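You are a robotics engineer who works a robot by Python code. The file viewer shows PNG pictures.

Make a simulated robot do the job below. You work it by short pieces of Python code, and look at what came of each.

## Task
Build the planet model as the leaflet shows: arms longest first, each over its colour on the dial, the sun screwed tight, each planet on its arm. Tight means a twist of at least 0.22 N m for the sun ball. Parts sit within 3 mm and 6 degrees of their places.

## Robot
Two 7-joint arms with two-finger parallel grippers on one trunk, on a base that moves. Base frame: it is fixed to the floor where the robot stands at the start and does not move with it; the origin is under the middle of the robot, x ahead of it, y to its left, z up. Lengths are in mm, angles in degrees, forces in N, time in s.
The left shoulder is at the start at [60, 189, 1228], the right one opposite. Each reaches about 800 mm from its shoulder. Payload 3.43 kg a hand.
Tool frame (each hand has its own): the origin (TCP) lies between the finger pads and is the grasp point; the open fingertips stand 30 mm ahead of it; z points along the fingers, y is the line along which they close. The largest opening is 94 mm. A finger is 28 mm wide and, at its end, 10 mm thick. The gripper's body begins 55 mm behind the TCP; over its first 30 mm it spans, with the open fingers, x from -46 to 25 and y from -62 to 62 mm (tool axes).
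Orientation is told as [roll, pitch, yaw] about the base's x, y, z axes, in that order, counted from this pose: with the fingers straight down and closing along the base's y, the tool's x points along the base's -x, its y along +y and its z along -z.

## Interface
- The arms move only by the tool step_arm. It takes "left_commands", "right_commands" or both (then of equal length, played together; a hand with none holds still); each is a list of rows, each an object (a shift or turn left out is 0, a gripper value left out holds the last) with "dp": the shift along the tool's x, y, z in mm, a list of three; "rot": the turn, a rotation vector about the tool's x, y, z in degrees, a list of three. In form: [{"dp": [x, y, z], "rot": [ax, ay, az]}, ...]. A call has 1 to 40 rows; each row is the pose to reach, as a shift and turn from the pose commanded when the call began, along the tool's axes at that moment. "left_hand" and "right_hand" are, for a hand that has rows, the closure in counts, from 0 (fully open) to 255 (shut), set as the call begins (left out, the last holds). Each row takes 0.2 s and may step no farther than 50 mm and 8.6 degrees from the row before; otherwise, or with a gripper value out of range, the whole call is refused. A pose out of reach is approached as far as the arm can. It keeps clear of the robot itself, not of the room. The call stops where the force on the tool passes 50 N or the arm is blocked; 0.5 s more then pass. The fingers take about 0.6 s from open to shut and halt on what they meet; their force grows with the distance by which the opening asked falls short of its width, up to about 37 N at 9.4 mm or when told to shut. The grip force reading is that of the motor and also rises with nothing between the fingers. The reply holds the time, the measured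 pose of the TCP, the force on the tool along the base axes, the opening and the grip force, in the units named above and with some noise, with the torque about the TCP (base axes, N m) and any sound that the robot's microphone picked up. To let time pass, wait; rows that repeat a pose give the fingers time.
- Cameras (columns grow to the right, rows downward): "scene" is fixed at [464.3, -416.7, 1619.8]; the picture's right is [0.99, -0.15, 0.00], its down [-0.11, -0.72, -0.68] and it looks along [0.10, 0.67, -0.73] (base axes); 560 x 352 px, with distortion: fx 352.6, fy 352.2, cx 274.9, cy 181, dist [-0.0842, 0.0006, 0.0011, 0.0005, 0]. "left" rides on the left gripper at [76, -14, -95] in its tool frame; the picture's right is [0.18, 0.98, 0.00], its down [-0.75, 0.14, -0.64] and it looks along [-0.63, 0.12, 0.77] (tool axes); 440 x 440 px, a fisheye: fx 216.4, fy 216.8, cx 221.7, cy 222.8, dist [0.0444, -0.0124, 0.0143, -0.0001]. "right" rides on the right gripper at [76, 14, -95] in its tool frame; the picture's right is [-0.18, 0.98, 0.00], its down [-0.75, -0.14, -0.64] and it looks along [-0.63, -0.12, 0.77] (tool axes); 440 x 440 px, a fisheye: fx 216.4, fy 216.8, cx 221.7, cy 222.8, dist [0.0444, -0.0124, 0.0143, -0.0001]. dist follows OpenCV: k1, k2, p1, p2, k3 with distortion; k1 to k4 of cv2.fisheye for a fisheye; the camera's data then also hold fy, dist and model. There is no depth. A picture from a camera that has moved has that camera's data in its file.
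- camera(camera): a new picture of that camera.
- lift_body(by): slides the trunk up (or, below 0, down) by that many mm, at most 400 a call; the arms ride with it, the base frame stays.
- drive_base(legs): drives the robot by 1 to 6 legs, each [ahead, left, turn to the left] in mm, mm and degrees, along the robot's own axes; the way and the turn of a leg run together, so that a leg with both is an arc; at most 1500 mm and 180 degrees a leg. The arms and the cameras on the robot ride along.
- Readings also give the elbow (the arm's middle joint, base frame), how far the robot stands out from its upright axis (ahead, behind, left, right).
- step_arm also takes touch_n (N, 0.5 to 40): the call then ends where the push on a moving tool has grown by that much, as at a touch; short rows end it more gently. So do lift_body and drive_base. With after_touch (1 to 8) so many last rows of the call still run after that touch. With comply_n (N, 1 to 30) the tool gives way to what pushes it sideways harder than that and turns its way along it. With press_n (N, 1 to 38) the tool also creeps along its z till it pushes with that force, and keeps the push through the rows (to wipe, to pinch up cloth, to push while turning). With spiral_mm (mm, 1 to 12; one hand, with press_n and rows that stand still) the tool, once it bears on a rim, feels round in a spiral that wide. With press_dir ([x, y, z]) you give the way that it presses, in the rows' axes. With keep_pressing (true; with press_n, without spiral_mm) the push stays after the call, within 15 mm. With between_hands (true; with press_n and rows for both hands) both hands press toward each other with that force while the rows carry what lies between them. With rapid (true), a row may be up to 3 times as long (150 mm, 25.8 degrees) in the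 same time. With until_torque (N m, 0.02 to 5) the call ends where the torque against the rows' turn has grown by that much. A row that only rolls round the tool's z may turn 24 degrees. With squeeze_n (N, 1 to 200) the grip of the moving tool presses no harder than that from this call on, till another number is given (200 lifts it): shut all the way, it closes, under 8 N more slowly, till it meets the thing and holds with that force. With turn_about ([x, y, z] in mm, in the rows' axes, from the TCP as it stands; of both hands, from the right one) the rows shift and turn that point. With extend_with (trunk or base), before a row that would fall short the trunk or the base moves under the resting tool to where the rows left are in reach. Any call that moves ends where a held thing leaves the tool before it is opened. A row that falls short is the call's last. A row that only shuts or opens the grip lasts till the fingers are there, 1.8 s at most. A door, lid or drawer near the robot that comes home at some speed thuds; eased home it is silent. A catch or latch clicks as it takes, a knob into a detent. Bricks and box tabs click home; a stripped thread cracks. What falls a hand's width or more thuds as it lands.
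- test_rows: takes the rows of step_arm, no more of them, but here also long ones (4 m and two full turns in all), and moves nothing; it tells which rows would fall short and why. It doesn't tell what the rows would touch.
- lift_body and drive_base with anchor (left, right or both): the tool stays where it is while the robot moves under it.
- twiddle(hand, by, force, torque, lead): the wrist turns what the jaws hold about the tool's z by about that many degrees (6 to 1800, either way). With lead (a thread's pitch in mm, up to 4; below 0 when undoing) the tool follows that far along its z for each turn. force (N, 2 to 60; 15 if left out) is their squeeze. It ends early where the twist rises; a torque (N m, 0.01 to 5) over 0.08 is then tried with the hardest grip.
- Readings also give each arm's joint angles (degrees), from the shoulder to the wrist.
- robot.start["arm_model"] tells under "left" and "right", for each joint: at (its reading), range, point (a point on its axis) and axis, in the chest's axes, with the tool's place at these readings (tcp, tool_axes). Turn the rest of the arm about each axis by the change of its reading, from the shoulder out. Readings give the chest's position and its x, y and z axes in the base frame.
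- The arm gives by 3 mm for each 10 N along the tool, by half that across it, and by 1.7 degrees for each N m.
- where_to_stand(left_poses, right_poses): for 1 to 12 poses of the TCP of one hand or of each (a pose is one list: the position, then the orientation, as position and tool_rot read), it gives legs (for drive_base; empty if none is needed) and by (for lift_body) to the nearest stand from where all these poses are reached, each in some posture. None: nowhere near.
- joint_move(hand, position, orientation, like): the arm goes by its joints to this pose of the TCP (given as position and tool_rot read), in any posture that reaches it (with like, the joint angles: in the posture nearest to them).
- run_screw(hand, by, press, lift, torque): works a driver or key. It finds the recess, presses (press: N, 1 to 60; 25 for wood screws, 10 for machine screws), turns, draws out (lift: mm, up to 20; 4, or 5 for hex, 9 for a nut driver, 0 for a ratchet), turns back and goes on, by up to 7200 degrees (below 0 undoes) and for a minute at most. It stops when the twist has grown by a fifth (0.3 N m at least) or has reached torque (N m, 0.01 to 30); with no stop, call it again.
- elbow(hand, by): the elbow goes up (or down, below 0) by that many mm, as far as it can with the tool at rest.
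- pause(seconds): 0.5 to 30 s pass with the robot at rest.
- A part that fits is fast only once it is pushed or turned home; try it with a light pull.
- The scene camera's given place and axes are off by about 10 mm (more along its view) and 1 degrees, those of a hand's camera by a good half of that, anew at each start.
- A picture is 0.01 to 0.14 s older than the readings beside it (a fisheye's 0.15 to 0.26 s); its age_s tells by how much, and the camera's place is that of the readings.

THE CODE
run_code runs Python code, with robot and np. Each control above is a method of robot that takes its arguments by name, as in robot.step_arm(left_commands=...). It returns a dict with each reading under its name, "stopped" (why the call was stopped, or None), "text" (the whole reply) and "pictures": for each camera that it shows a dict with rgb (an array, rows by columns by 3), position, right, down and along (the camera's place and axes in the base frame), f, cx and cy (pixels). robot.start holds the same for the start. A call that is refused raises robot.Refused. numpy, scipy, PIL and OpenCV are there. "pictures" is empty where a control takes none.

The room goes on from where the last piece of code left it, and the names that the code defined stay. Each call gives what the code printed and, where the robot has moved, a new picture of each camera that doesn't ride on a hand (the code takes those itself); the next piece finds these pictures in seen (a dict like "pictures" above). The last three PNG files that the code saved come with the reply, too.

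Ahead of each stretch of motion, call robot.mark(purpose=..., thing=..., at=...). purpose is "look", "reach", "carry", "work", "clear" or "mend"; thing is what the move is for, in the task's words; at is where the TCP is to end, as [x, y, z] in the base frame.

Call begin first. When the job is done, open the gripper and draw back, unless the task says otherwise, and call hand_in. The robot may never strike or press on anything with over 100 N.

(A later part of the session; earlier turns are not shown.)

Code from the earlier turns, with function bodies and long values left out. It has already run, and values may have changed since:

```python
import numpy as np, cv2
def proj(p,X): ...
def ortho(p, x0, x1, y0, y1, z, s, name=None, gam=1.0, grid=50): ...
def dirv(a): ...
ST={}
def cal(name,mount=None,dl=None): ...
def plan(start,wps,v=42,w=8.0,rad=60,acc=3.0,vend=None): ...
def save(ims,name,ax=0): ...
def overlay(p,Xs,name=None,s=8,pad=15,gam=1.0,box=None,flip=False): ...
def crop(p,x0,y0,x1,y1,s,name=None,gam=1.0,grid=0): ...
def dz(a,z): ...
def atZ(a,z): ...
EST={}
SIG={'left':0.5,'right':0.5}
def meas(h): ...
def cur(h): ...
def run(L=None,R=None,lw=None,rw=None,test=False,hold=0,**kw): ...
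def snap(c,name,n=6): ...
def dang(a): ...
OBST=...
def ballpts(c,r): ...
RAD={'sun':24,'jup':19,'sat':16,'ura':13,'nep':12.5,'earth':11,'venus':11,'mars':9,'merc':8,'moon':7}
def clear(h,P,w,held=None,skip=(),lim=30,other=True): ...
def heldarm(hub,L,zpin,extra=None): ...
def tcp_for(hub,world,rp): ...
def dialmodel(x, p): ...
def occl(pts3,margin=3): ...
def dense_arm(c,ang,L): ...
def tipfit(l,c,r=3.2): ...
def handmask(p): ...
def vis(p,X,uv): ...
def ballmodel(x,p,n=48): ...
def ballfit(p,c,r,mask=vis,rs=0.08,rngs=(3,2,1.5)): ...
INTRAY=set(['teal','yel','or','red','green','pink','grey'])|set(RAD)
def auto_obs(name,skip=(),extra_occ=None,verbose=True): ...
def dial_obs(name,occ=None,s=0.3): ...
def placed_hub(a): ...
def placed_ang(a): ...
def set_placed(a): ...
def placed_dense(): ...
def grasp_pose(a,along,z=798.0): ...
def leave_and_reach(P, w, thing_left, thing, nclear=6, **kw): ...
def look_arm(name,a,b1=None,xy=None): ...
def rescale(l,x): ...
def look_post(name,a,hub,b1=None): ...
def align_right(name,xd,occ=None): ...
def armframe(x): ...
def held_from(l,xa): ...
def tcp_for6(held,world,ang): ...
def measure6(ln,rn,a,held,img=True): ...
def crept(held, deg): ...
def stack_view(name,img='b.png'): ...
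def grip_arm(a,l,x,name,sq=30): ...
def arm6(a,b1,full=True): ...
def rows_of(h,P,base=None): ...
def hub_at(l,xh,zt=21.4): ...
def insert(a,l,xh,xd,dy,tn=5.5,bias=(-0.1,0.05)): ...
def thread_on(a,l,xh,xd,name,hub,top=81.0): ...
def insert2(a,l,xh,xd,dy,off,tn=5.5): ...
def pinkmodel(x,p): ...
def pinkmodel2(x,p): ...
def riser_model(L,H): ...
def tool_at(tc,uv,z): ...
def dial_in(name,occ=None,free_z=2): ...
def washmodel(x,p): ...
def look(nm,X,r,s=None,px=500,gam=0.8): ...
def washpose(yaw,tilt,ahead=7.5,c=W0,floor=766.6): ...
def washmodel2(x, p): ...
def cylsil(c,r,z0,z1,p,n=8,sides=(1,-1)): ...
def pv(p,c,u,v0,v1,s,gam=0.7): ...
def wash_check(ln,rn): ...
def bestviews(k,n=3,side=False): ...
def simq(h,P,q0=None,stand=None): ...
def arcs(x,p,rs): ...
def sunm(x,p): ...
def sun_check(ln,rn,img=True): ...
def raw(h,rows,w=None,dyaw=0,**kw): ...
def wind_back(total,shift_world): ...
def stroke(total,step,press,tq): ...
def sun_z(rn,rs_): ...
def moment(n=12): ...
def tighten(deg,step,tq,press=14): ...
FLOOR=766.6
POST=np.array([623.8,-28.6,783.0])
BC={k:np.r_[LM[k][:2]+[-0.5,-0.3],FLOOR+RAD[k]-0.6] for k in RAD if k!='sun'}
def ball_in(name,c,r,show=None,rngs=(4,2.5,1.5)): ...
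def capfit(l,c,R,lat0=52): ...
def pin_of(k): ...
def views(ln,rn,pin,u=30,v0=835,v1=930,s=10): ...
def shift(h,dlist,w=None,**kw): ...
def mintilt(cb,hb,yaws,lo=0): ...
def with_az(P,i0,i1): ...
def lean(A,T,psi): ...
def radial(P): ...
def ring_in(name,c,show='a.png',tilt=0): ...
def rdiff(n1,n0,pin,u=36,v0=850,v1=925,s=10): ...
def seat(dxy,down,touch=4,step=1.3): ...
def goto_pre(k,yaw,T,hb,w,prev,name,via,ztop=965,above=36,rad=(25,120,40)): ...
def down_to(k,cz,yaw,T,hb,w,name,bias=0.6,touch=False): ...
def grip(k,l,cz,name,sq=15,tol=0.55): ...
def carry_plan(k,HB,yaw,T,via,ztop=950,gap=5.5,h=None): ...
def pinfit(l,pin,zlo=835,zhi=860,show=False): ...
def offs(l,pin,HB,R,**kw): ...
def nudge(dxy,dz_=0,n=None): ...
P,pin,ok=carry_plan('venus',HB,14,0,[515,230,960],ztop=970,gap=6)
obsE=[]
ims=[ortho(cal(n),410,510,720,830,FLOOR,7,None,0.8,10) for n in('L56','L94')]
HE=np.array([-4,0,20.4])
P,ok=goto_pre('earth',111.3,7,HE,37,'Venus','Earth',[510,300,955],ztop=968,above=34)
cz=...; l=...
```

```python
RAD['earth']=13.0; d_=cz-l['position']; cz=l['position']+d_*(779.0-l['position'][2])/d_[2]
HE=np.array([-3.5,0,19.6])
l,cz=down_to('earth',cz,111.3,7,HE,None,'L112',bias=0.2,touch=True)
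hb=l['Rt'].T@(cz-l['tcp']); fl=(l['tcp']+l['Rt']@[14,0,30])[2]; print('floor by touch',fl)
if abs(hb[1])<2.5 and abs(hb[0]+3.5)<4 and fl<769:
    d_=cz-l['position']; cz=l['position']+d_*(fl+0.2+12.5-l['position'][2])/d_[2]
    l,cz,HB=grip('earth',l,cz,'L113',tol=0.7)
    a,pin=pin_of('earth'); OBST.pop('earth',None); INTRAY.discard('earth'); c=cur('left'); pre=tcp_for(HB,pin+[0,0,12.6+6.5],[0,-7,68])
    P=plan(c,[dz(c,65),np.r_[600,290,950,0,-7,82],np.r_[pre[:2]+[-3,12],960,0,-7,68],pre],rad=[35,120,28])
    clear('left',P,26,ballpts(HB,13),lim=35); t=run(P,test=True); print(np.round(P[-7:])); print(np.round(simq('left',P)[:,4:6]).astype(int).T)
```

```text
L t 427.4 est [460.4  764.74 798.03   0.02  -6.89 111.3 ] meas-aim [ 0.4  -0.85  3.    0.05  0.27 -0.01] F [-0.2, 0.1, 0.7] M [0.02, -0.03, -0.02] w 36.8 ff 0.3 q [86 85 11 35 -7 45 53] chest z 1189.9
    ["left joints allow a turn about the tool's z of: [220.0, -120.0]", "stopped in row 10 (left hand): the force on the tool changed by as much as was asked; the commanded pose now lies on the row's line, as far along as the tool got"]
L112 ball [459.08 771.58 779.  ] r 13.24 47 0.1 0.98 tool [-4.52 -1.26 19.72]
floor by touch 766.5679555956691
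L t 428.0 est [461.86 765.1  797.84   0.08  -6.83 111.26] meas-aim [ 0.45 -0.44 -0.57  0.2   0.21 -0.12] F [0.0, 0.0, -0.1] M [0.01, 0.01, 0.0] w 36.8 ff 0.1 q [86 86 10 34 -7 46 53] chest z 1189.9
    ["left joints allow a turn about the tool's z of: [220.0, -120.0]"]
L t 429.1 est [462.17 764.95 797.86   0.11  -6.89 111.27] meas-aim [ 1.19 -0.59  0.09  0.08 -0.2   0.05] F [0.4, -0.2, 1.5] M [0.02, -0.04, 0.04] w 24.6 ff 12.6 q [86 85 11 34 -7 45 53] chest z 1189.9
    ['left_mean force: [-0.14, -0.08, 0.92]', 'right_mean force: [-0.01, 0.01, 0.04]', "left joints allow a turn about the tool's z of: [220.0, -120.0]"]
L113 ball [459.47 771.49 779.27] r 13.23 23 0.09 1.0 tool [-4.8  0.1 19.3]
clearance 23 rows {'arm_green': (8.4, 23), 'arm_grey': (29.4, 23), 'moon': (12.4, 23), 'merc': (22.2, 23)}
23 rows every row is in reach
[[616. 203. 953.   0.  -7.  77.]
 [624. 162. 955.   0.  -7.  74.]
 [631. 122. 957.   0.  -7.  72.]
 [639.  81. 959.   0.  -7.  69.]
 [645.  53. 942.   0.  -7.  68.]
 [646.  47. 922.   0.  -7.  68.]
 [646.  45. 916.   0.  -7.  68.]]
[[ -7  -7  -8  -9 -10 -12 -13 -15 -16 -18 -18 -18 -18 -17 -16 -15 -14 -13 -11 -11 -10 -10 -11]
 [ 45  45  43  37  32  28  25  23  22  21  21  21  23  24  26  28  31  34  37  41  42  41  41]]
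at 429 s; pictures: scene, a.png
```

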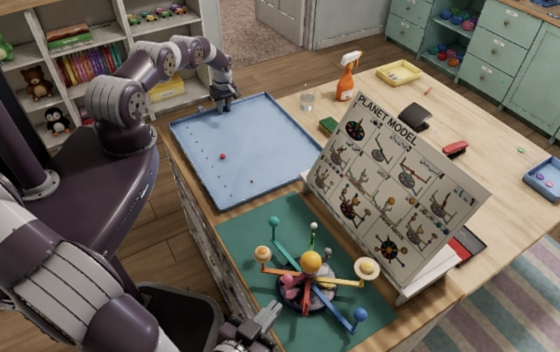

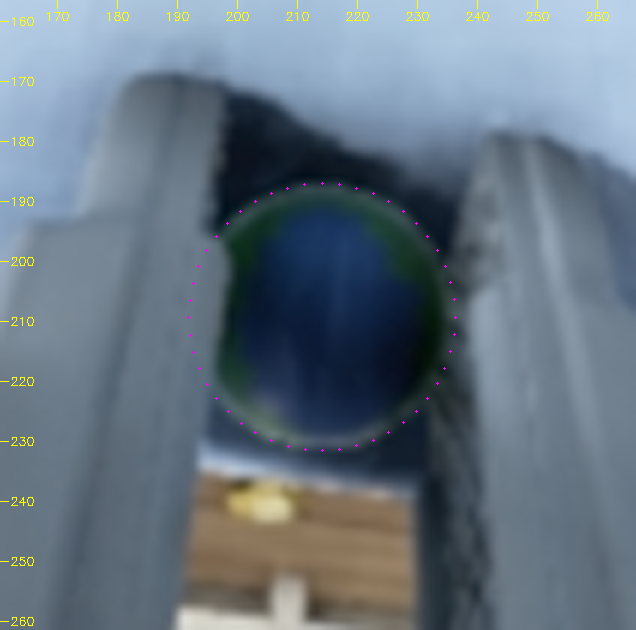

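```python
robot.mark(purpose='carry',thing='Earth',at=[float(v) for v in P[-1][:3]-[0,0,15]])
run(P,hold=2)
l,r,eL,eR=views('L114','R84',pin,26,840,915,12); print(eL,eR); offs(l,pin,HB,13.0,zlo=848,zhi=862); print(l['tcp']+l['Rt']@HB-pin)
```

```text
L t 435.0 est [644.34  43.98 914.14  -0.04  -6.93  67.97] meas-aim [-2.24 -0.94 -1.6  -0.06  0.12 -0.04] F [-0.3, -0.1, 0.0] M [0.02, -0.03, -0.04] w 24.6 ff 12.8 q [ -8  44  32  65 -11  40 106] chest z 1189.8
    ['left_mean force: [-0.09, -0.04, -0.13]', 'right_mean force: [-0.16, -0.22, -0.01]', "left joints allow a turn about the tool's z of: [280.0, -60.0]"]
dial R [624.03 -26.41 783.87 -62.18] 79 0.1
[ 0.96 -0.28  0.  ] [ 0.78 -0.62  0.  ]
pin [650.67  51.9    3.49] 25 0.16 | ball [646.92  50.58 895.55] moved in hand [-0.32  0.06 -0.25] 12.86 | ball-pin [-3.75 -1.32]
[-2.14 -0.93 17.55]
at 435 s; pictures: scene, a.png, b.png
```

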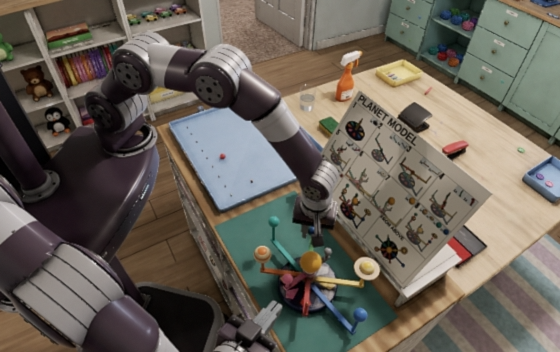

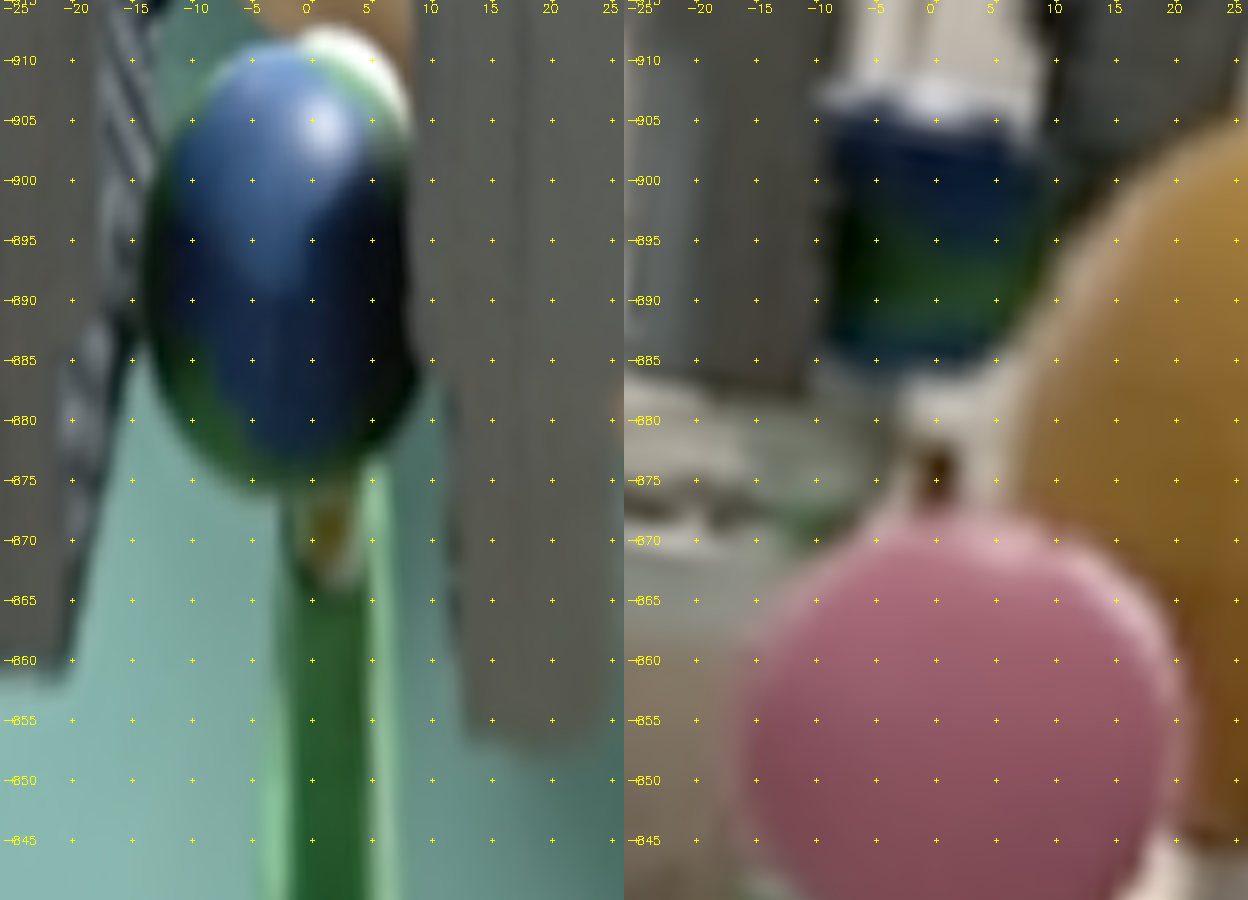

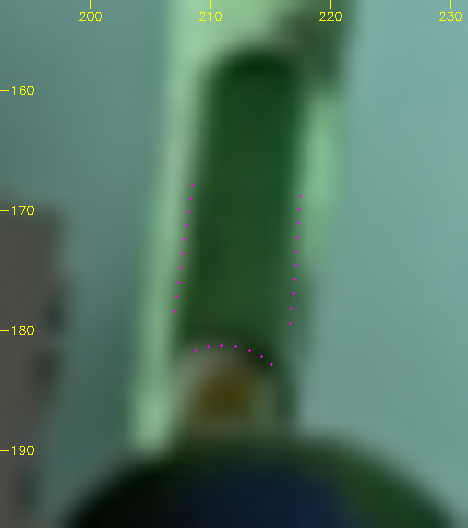

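```python
nudge((3.5,0.6),-1.8,n=6)
l,r,eL,eR=views('L115','R85',pin,24,850,912,14); offs(l,pin,HB,13.0,zlo=848,zhi=862); print(l['tcp']+l['Rt']@HB-pin)
```

```text
L t 436.7 est [647.98  44.4  912.54  -0.03  -6.93  67.95] meas-aim [ 0.29 -0.36  0.41  0.03  0.   -0.07] F [-0.3, 1.2, 0.8] M [0.03, 0.01, -0.02] w 24.6 ff 12.5 q [ -7  45  32  64 -11  40 106] chest z 1189.8
    ['left_mean force: [-0.2, -0.12, -0.12]', 'right_mean force: [-0.23, 0.18, 0.32]', "left joints allow a turn about the tool's z of: [280.0, -60.0]"]
dial R [623.98 -26.51 783.92 -62.19] 80 0.1
pin [650.16  51.73   3.75] 27 0.22 | ball [650.56  51.   893.95] moved in hand [-0.44  0.03 -0.33] 12.97 | ball-pin [ 0.4  -0.73]
[ 1.5  -0.51 15.95]
at 437 s; pictures: scene, a.png, b.png
```

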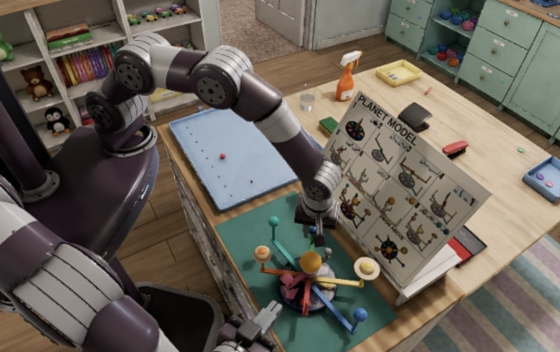

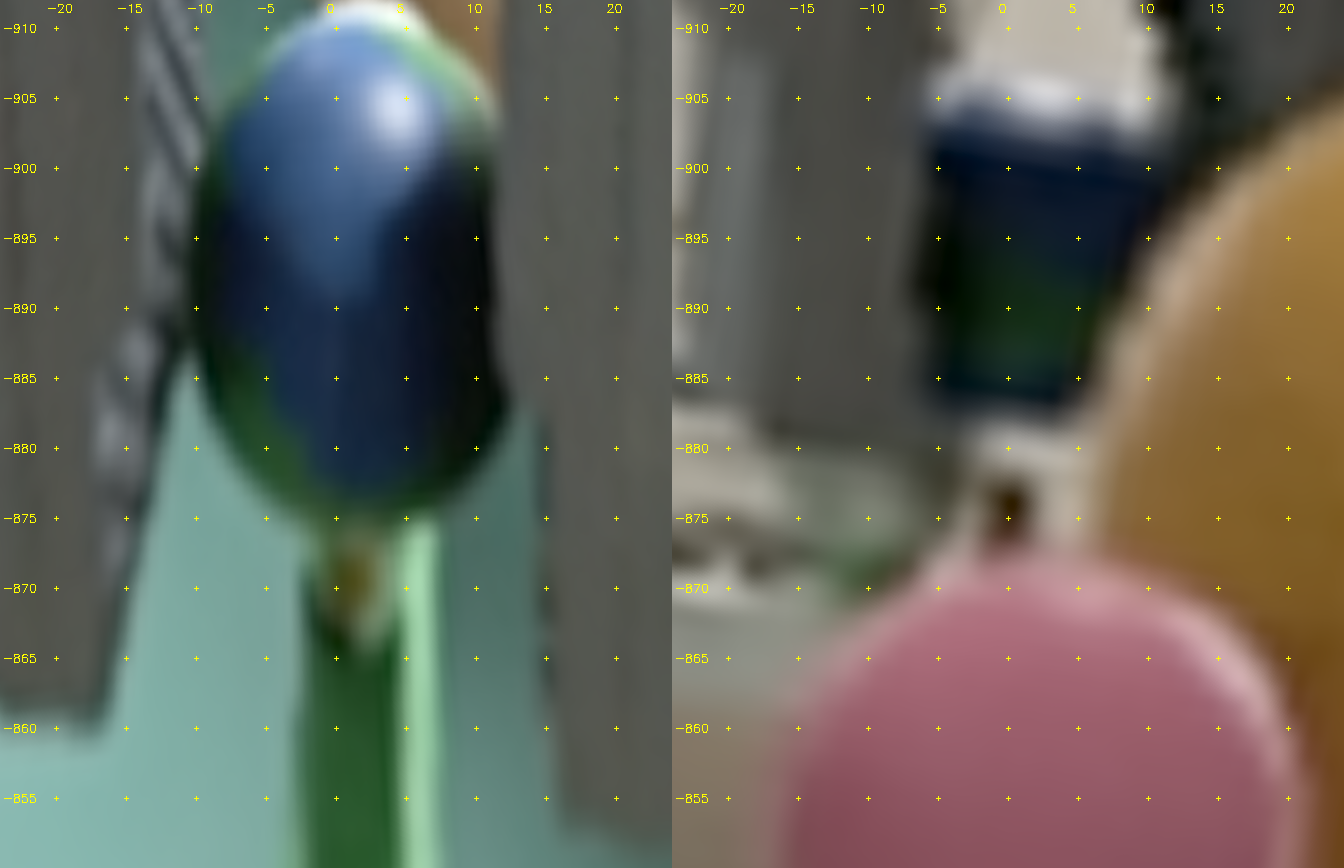

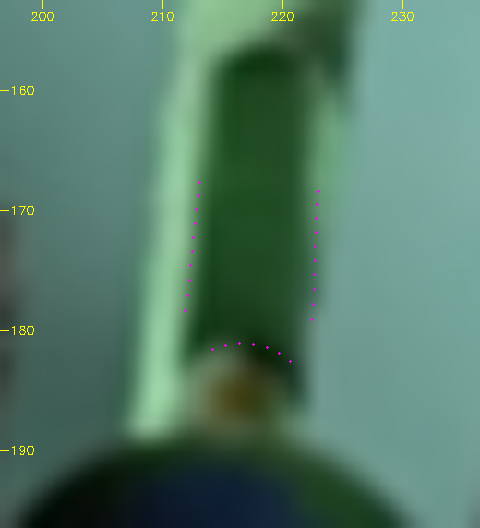

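```python
r=seat((-0.45,0.05),15,touch=5)
l,r,eL,eR=views('L116','R86',pin,24,845,905,14)
```

```text
L t 439.9 est [647.65  44.83 900.71  -0.01  -6.94  67.93] meas-aim [-0.76  1.15  3.16  0.04 -0.04 -0.06] F [0.0, 0.8, -0.8] M [0.01, 0.02, -0.01] w 24.6 ff 13.1 q [ -7  46  32  64 -11  39 106] chest z 1189.8
    ["left joints allow a turn about the tool's z of: [280.0, -60.0]", "stopped in row 13 (left hand): the force on the tool changed by as much as was asked; the commanded pose now lies on the row's line, as far along as the tool got"]
went down 11.8
dial R [623.81 -26.28 784.03 -62.24] 80 0.1
at 440 s; pictures: scene, a.png
```

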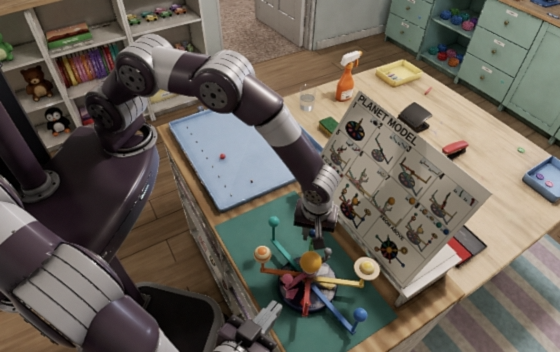

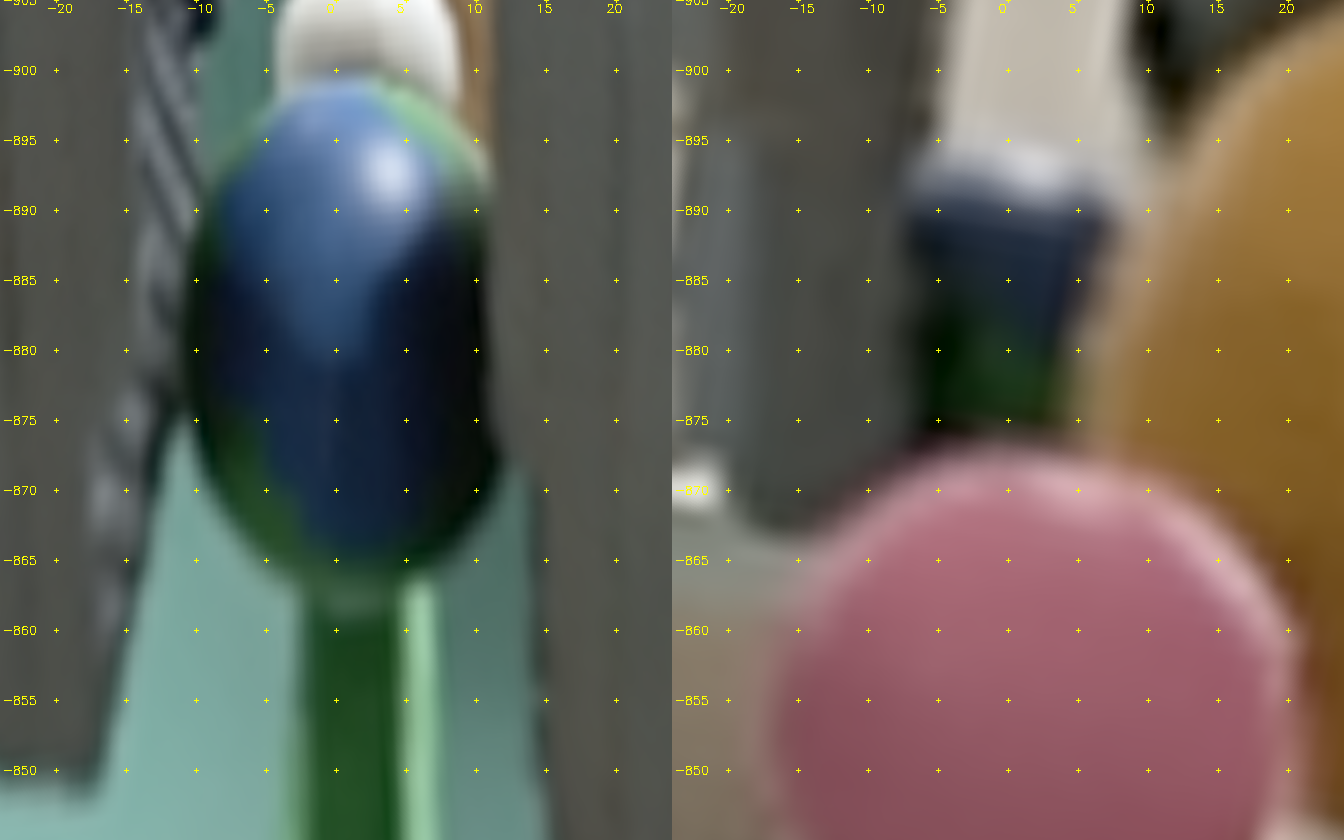

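```python
OBST['earth']=ballpts(pin+[0,0,4],13)
HMa=np.array([0,0,20.4])
P,ok=goto_pre('mars',45,0,HMa,37,'Earth','Mars',[570,260,945],ztop=955,above=34)
EST['right']=meas('right'); SIG['right']=0.7; cr=cur('right'); gr=cr.copy(); gr[:3]-=80*dirv(47.9); gr[3:]=[0,-70,47.9]
n=len(P); t_=np.arange(1,n+1)/n; t_=t_*t_*(3-2*t_); PR=[cr+(gr-cr)*s for s in t_]
t=run(P,PR,test=True); print(gr, ST['right_elbow'], ST['stands out']); print(np.round(simq('right',PR)[-1]))
```

```text
clearance 17 rows {'arm_green': (12.8, 1), 'arm_grey': (23.6, 1), 'mars': (20.7, 17), 'moon': (13.9, 1), 'merc': (16.9, 1), 'earth': (3.9, 1)}
17 rows every row is in reach
J5 [-9 -6 -3  0  0  0  0  0  0  0  0  0  0  0  0  0  0]
17 rows every row is in reach
[ 447.35 -234.04  963.24    0.    -70.     47.9 ] [275.4, -240.6, 1278.2] [580.0, 261.0, 264.0, 341.0]
[  29.   34.   59.   67. -105.  -74.   20.    0.]
at 440 s; pictures: scene
```

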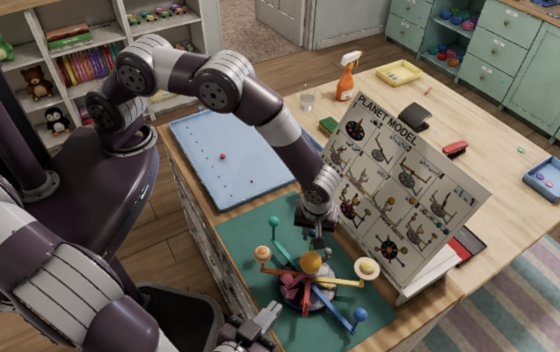

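```python
leave_and_reach(P,38,'Earth','Mars',R=PR,hold=1)
l,cz=ball_in('L117',BC['mars'],RAD['mars'],None,rngs=(5,3,1.5)); overlay(l,ballmodel(np.r_[cz,10],l)[0],'a.png',5,60,0.8)
rr=snap('right','R87'); crop(np.asarray(rr['rgb'])[::-1,::-1],110,270,355,430,7,'b.png',0.7); align_right('R87',POST);
```

```text
L t 440.4 est [647.6   44.8  900.73  -0.    -6.94  67.94] meas-aim [-0.18 -0.08  0.07  0.02  0.    0.02] F [0.2, -0.2, 1.0] M [0.01, -0.04, 0.01] w 37.4 ff 0.1 q [ -7  46  32  64 -11  39 106] chest z 1189.8
    ['left_mean force: [-0.1, 0.23, -0.15]', 'right_mean force: [0.02, -0.04, 0.27]', "left joints allow a turn about the tool's z of: [280.0, -60.0]"]
L t 444.4 est [436.77 488.57 832.6    0.15  -0.21  45.2 ] meas-aim [ 0.46 -0.03  2.42  0.26 -0.35  0.33] F [-0.7, 0.4, -0.6] M [0.01, 0.02, -0.04] w 37.4 ff 0.0 q [70 32 53 89 -1  6 -1] chest z 1190.8
R t 444.4 est [ 447.85 -233.82  963.72    0.21  -69.94   47.67] meas-aim [ 0.89  0.39  0.85  0.36  0.1  -0.39] F [0.2, -0.3, -0.2] M [-0.01, -0.04, -0.04] w 1.2 ff 0.1 q [  28   34   58   68 -105  -74   20] chest z 1190.8
    ["left joints allow a turn about the tool's z of: [330.0, -340.0]", "right joints allow a turn about the tool's z of: [160.0, -200.0]"]
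L117 ball [437.06 489.45 776.  ] r 10.07 48 0.1 0.9 tool [-0.63  0.27 56.61]
dial R [623.42 -29.31 783.51 -62.51] 82 0.09
at 444 s; pictures: scene, a.png, b.png
```

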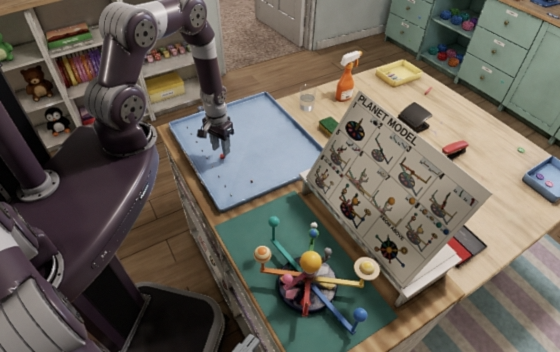

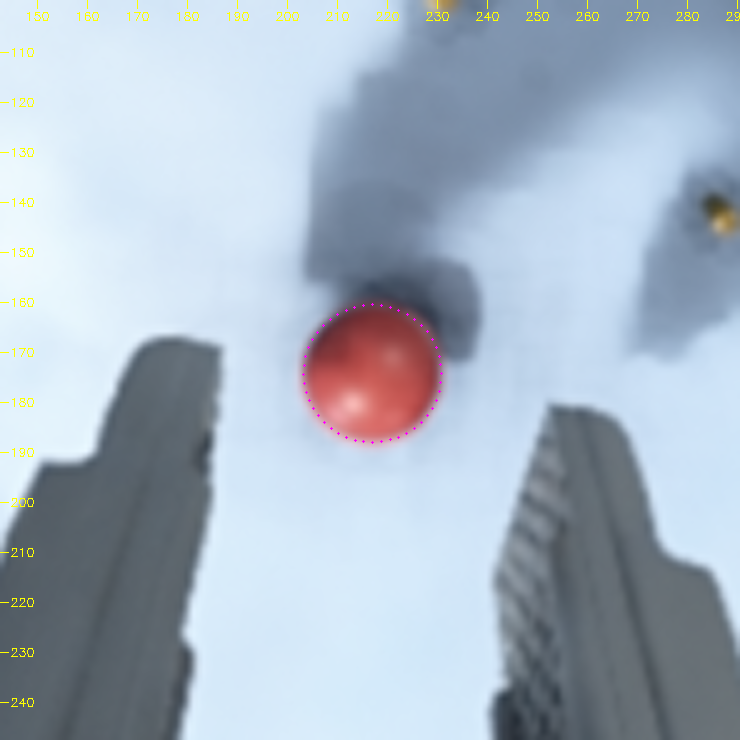

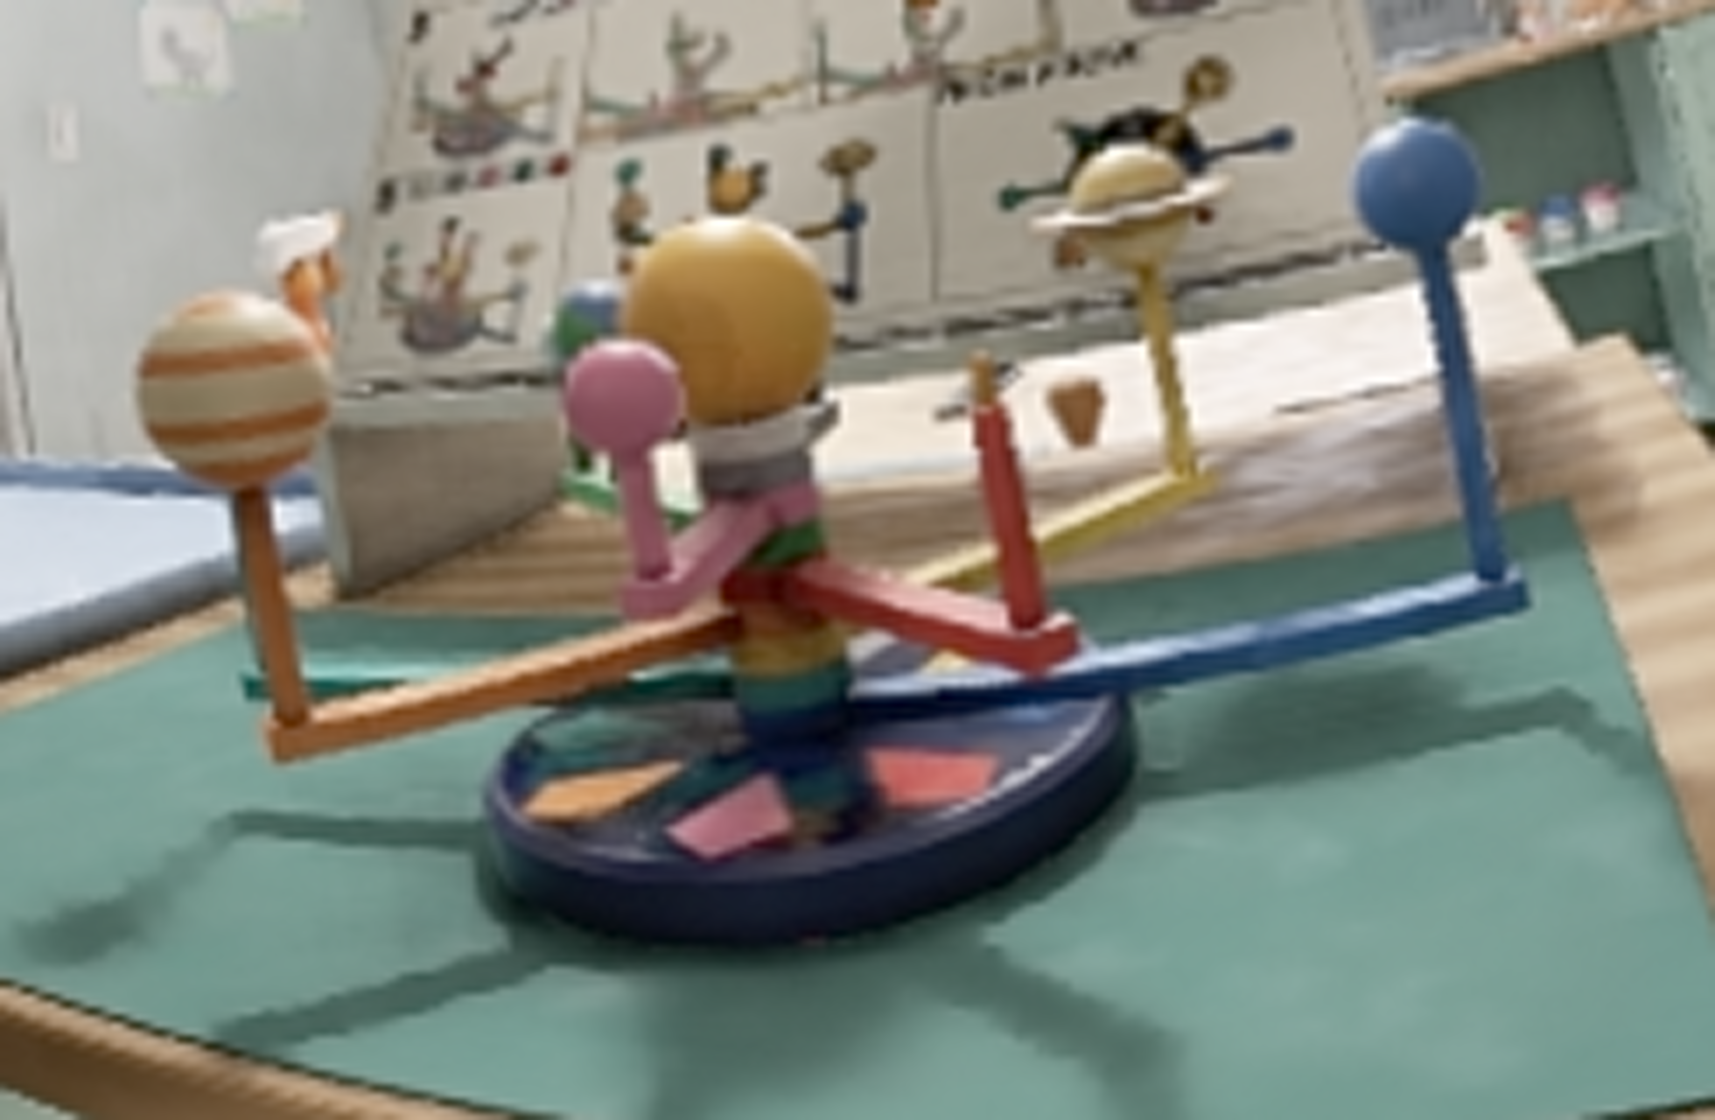

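```python
l,cz=down_to('mars',cz,45,0,HMa,33,'L118',bias=0.2,touch=True)
hb=l['Rt'].T@(cz-l['tcp'])
if abs(hb[1])<2.5 and abs(hb[0])<4 and EST['left'][2]<799:
    d_=cz-l['position']; cz=l['position']+d_*(EST['left'][2]-29.8+9.6-l['position'][2])/d_[2]
    l,cz,HB=grip('mars',l,cz,'L119',tol=0.7)
    P,pin,ok=carry_plan('mars',HB,15,0,[545,230,968],ztop=975,gap=6); print(np.round(P[-10:]))
```

```text
L t 447.1 est [437.12 489.85 796.74  -0.01   0.12  44.95] meas-aim [ 0.41  0.5   3.34 -0.02  0.29 -0.12] F [-0.1, 0.2, 1.1] M [0.02, 0.01, 0.04] w 33.6 ff 0.1 q [71 40 53 83  1  4 -4] chest z 1190.8
    ["left joints allow a turn about the tool's z of: [330.0, -340.0]", "stopped in row 11 (left hand): the force on the tool changed by as much as was asked; the commanded pose now lies on the row's line, as far along as the tool got"]
L118 ball [436.35 489.73 776.  ] r 10.26 48 0.2 0.73 tool [ 0.58  0.47 20.75]
L t 448.9 est [437.32 489.7  796.68  -0.07   0.17  44.89] meas-aim [ 0.59 -0.44 -0.19 -0.19  0.18 -0.2 ] F [0.3, -0.5, -0.1] M [-0.02, -0.01, 0.0] w 19.8 ff 14.1 q [71 40 53 83  2  4 -6] chest z 1190.8
    ['left_mean force: [-0.21, 0.25, 0.06]', 'right_mean force: [-0.17, 0.05, 0.15]', "left joints allow a turn about the tool's z of: [330.0, -340.0]"]
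L119 ball [436.18 488.53 776.54] r 10.3 21 0.1 1.0 tool [ 1.57  0.   20.14]
clearance 21 rows {'arm_red': (7.9, 21)}
21 rows every row is in reach
J5 [0 0 0 0 0 0 0 0 0 0 0 0 0 0 0 0 0 0 0 0 0]
[[ 556.  146.  969.    0.    0.   26.]
 [ 563.  105.  971.    0.    0.   24.]
 [ 569.   64.  971.    0.    0.   23.]
 [ 574.   23.  972.    0.    0.   21.]
 [ 580.  -18.  973.    0.    0.   19.]
 [ 586.  -59.  974.    0.    0.   17.]
 [ 592. -100.  969.    0.    0.   15.]
 [ 594. -117.  941.    0.    0.   15.]
 [ 595. -122.  921.    0.    0.   15.]
 [ 595. -124.  914.    0.    0.   15.]]
at 449 s; pictures: scene, a.png
```

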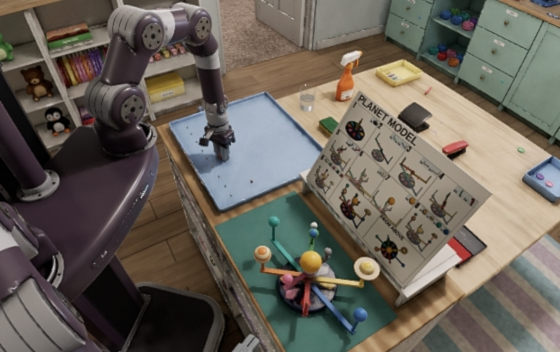

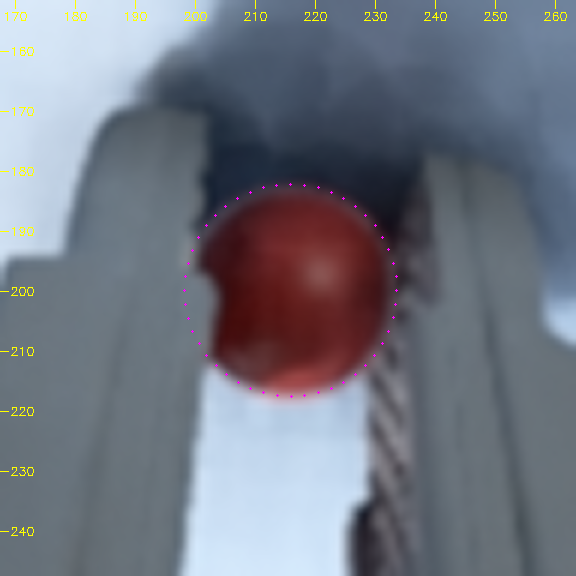

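```python
robot.mark(purpose='carry',thing='Mars',at=[float(v) for v in P[-1][:3]-[0,0,15]])
run(P,hold=2)
l,r,eL,eR=views('L120','R88',pin,24,845,912,13); print(eL,eR); offs(l,pin,HB,10.3,zlo=845,zhi=862); print(l['tcp']+l['Rt']@HB-pin)
```

```text
L t 454.3 est [ 594.93 -123.51  913.2     0.03   -0.15   15.08] meas-aim [-0.34  0.06 -0.67  0.05 -0.25  0.13] F [0.2, -0.1, -0.5] M [0.01, 0.0, 0.02] w 19.8 ff 14.5 q [-24  59  20  52   0  49  61] chest z 1191.0
    ['left_mean force: [0.05, -0.15, -0.25]', 'right_mean force: [0.23, 0.03, -0.05]', "left joints allow a turn about the tool's z of: [230.0, -110.0]"]
dial R [624.08 -27.42 783.4  -62.22] 81 0.1
[ 0.4  -0.92  0.  ] [ 0.61 -0.79  0.  ]
pin [ 594.   -123.64    3.63] 25 0.08 | ball [ 593.46 -123.9   893.06] moved in hand [-0.59  0.18 -0.42] 10.2 | ball-pin [-0.54 -0.25]
[-0.27  0.08 15.06]
at 454 s; pictures: scene, a.png, b.png
```

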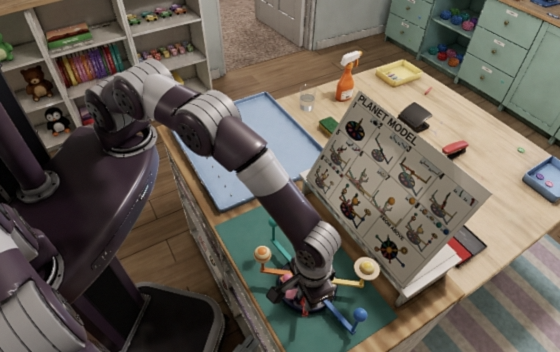

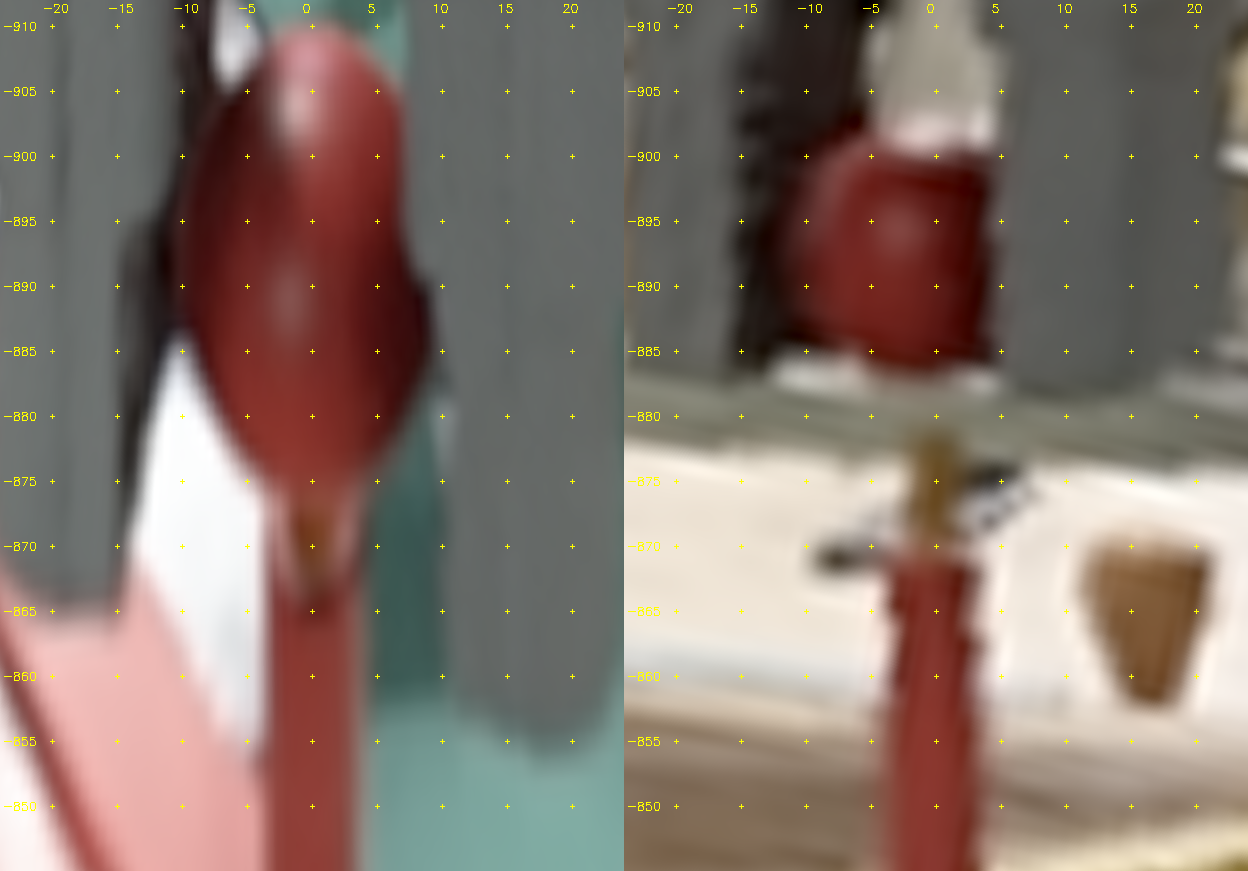

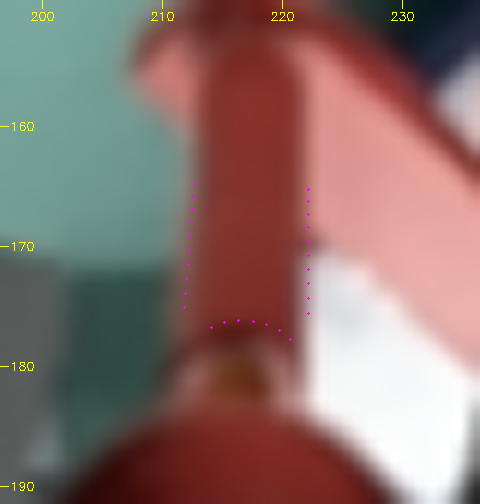

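```python
r=seat((0.55,-0.3),16.5,touch=5)
l,r,eL,eR=views('L121','R89',pin,24,845,905,14)
```

```text
L t 457.6 est [ 594.58 -124.3   899.66    0.05   -0.2    15.08] meas-aim [-0.78 -1.5   2.95  0.05 -0.11  0.01] F [-0.2, -0.1, 0.0] M [-0.03, 0.0, -0.02] w 19.8 ff 13.9 q [-24  61  20  51   0  48  62] chest z 1191.0
    ["left joints allow a turn about the tool's z of: [230.0, -110.0]", "stopped in row 14 (left hand): the force on the tool changed by as much as was asked; the commanded pose now lies on the row's line, as far along as the tool got"]
went down 13.5
dial R [623.75 -27.34 783.57 -62.21] 82 0.12
at 458 s; pictures: scene, a.png
```

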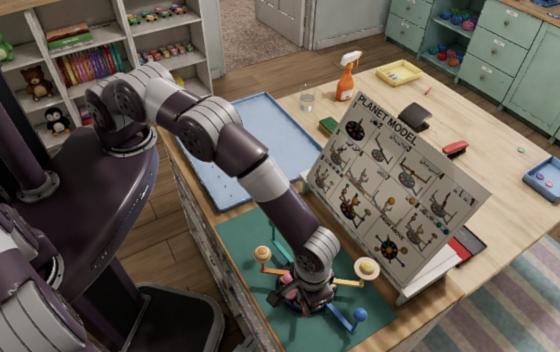

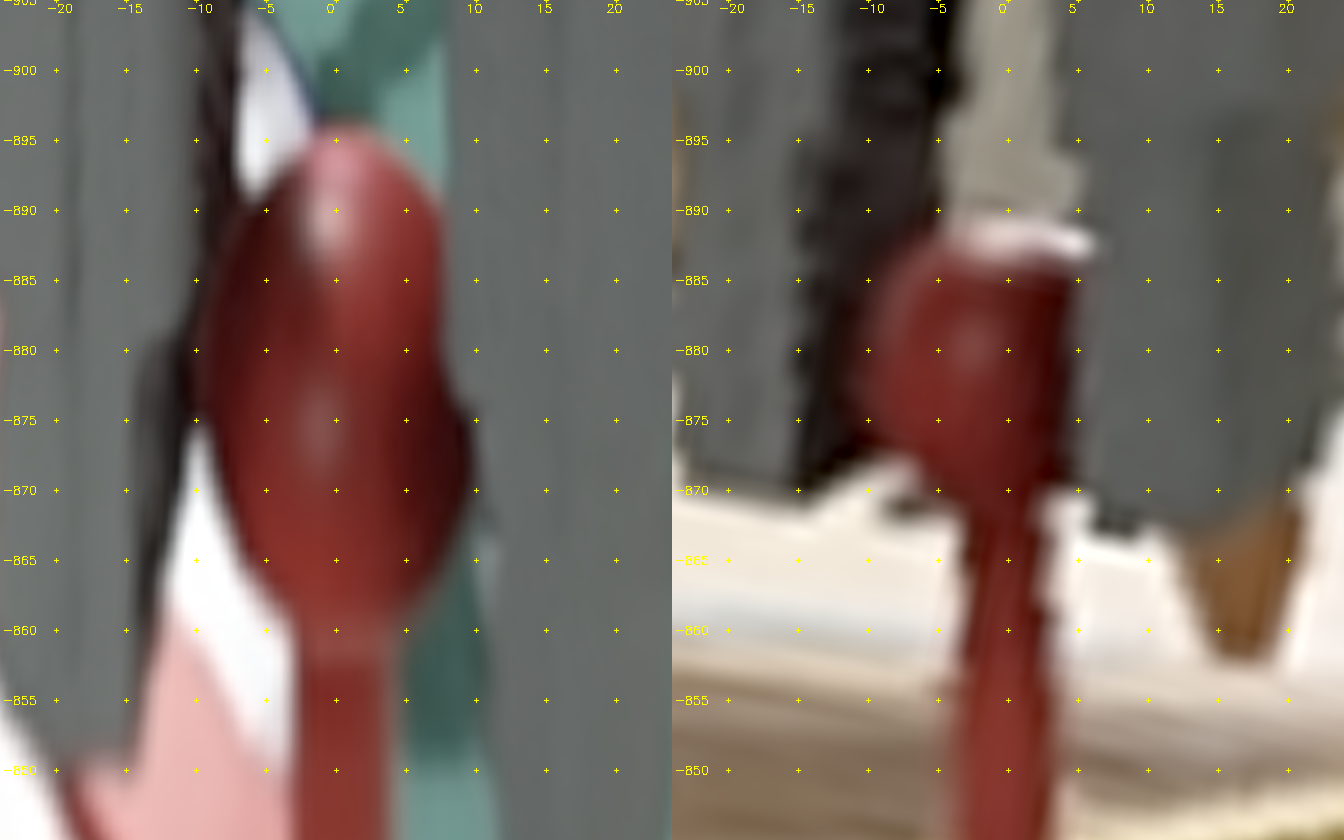

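```python
OBST['mars']=ballpts(pin+[0,0,1.5],10.3)
c=cur('left'); end=np.r_[480,70,1075,0,-25,-36]
P=radial(plan(c,[atZ(c,985),end],rad=[35])); print(np.round(P[-1])); clear('left',P,36,lim=40); t=run(P,test=True); print(np.round(simq('left',P)[::2]).astype(int))
if 'every row' in t['text']:
    robot.mark(purpose='clear',thing='Mars',at=[float(v) for v in end[:3]])
    run([c],lw=36); run(P,hold=2)
    l=snap('left','L122',10); rr=snap('right','R90',10); s=snap('scene','S2',12)
    crop(np.asarray(l['rgb'])[::-1,::-1],40,200,400,440,5,'a.png',0.8); crop(np.asarray(rr['rgb'])[::-1,::-1],110,270,355,430,7,'b.png',0.7); crop(s,230,200,400,345,7,'c.png',0.8)
```

```text
[ 480.   70. 1075.   -0.  -25.  -36.]
clearance 12 rows {'arm_red': (14.7, 1), 'arm_pink': (39.2, 1), 'venus': (30.5, 1), 'mars': (7.4, 1)}
12 rows every row is in reach
[[-24  60  20  51   0  49  61   0]
 [-24  53  19  55   0  53  61   0]
 [-22  31  28  75   0  39  47   0]
 [-20  13  36  94   0  24  30   0]
 [-17  -4  40 111   1  13  13   0]
 [-14 -15  42 121   2   7   0   0]]
L t 457.9 est [ 594.37 -124.17  899.67    0.08   -0.21   15.1 ] meas-aim [-0.62  0.37  0.05  0.1  -0.04  0.06] F [-0.5, -0.5, -0.6] M [-0.02, 0.02, 0.0] w 35.5 ff 0.0 q [-24  61  20  51   0  48  62] chest z 1191.0
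    ['left_mean force: [0.07, -0.27, 0.15]', 'right_mean force: [-0.03, 0.09, 0.06]', "left joints allow a turn about the tool's z of: [230.0, -110.0]"]
L t 461.1 est [ 480.67   70.48 1074.58   -0.22  -24.83  -36.09] meas-aim [ 0.78  0.56 -0.49  0.01  0.29 -0.23] F [-0.8, 0.4, -0.1] M [0.02, -0.02, 0.02] w 35.5 ff 0.1 q [-14 -16  42 123   2   7  -2] chest z 1194.0
    ['left_mean force: [-0.18, 0.3, 0.12]', 'right_mean force: [0.04, -0.09, -0.41]', "left joints allow a turn about the tool's z of: [170.0, -330.0]"]
at 461 s; pictures: scene, a.png, b.png, c.png
```

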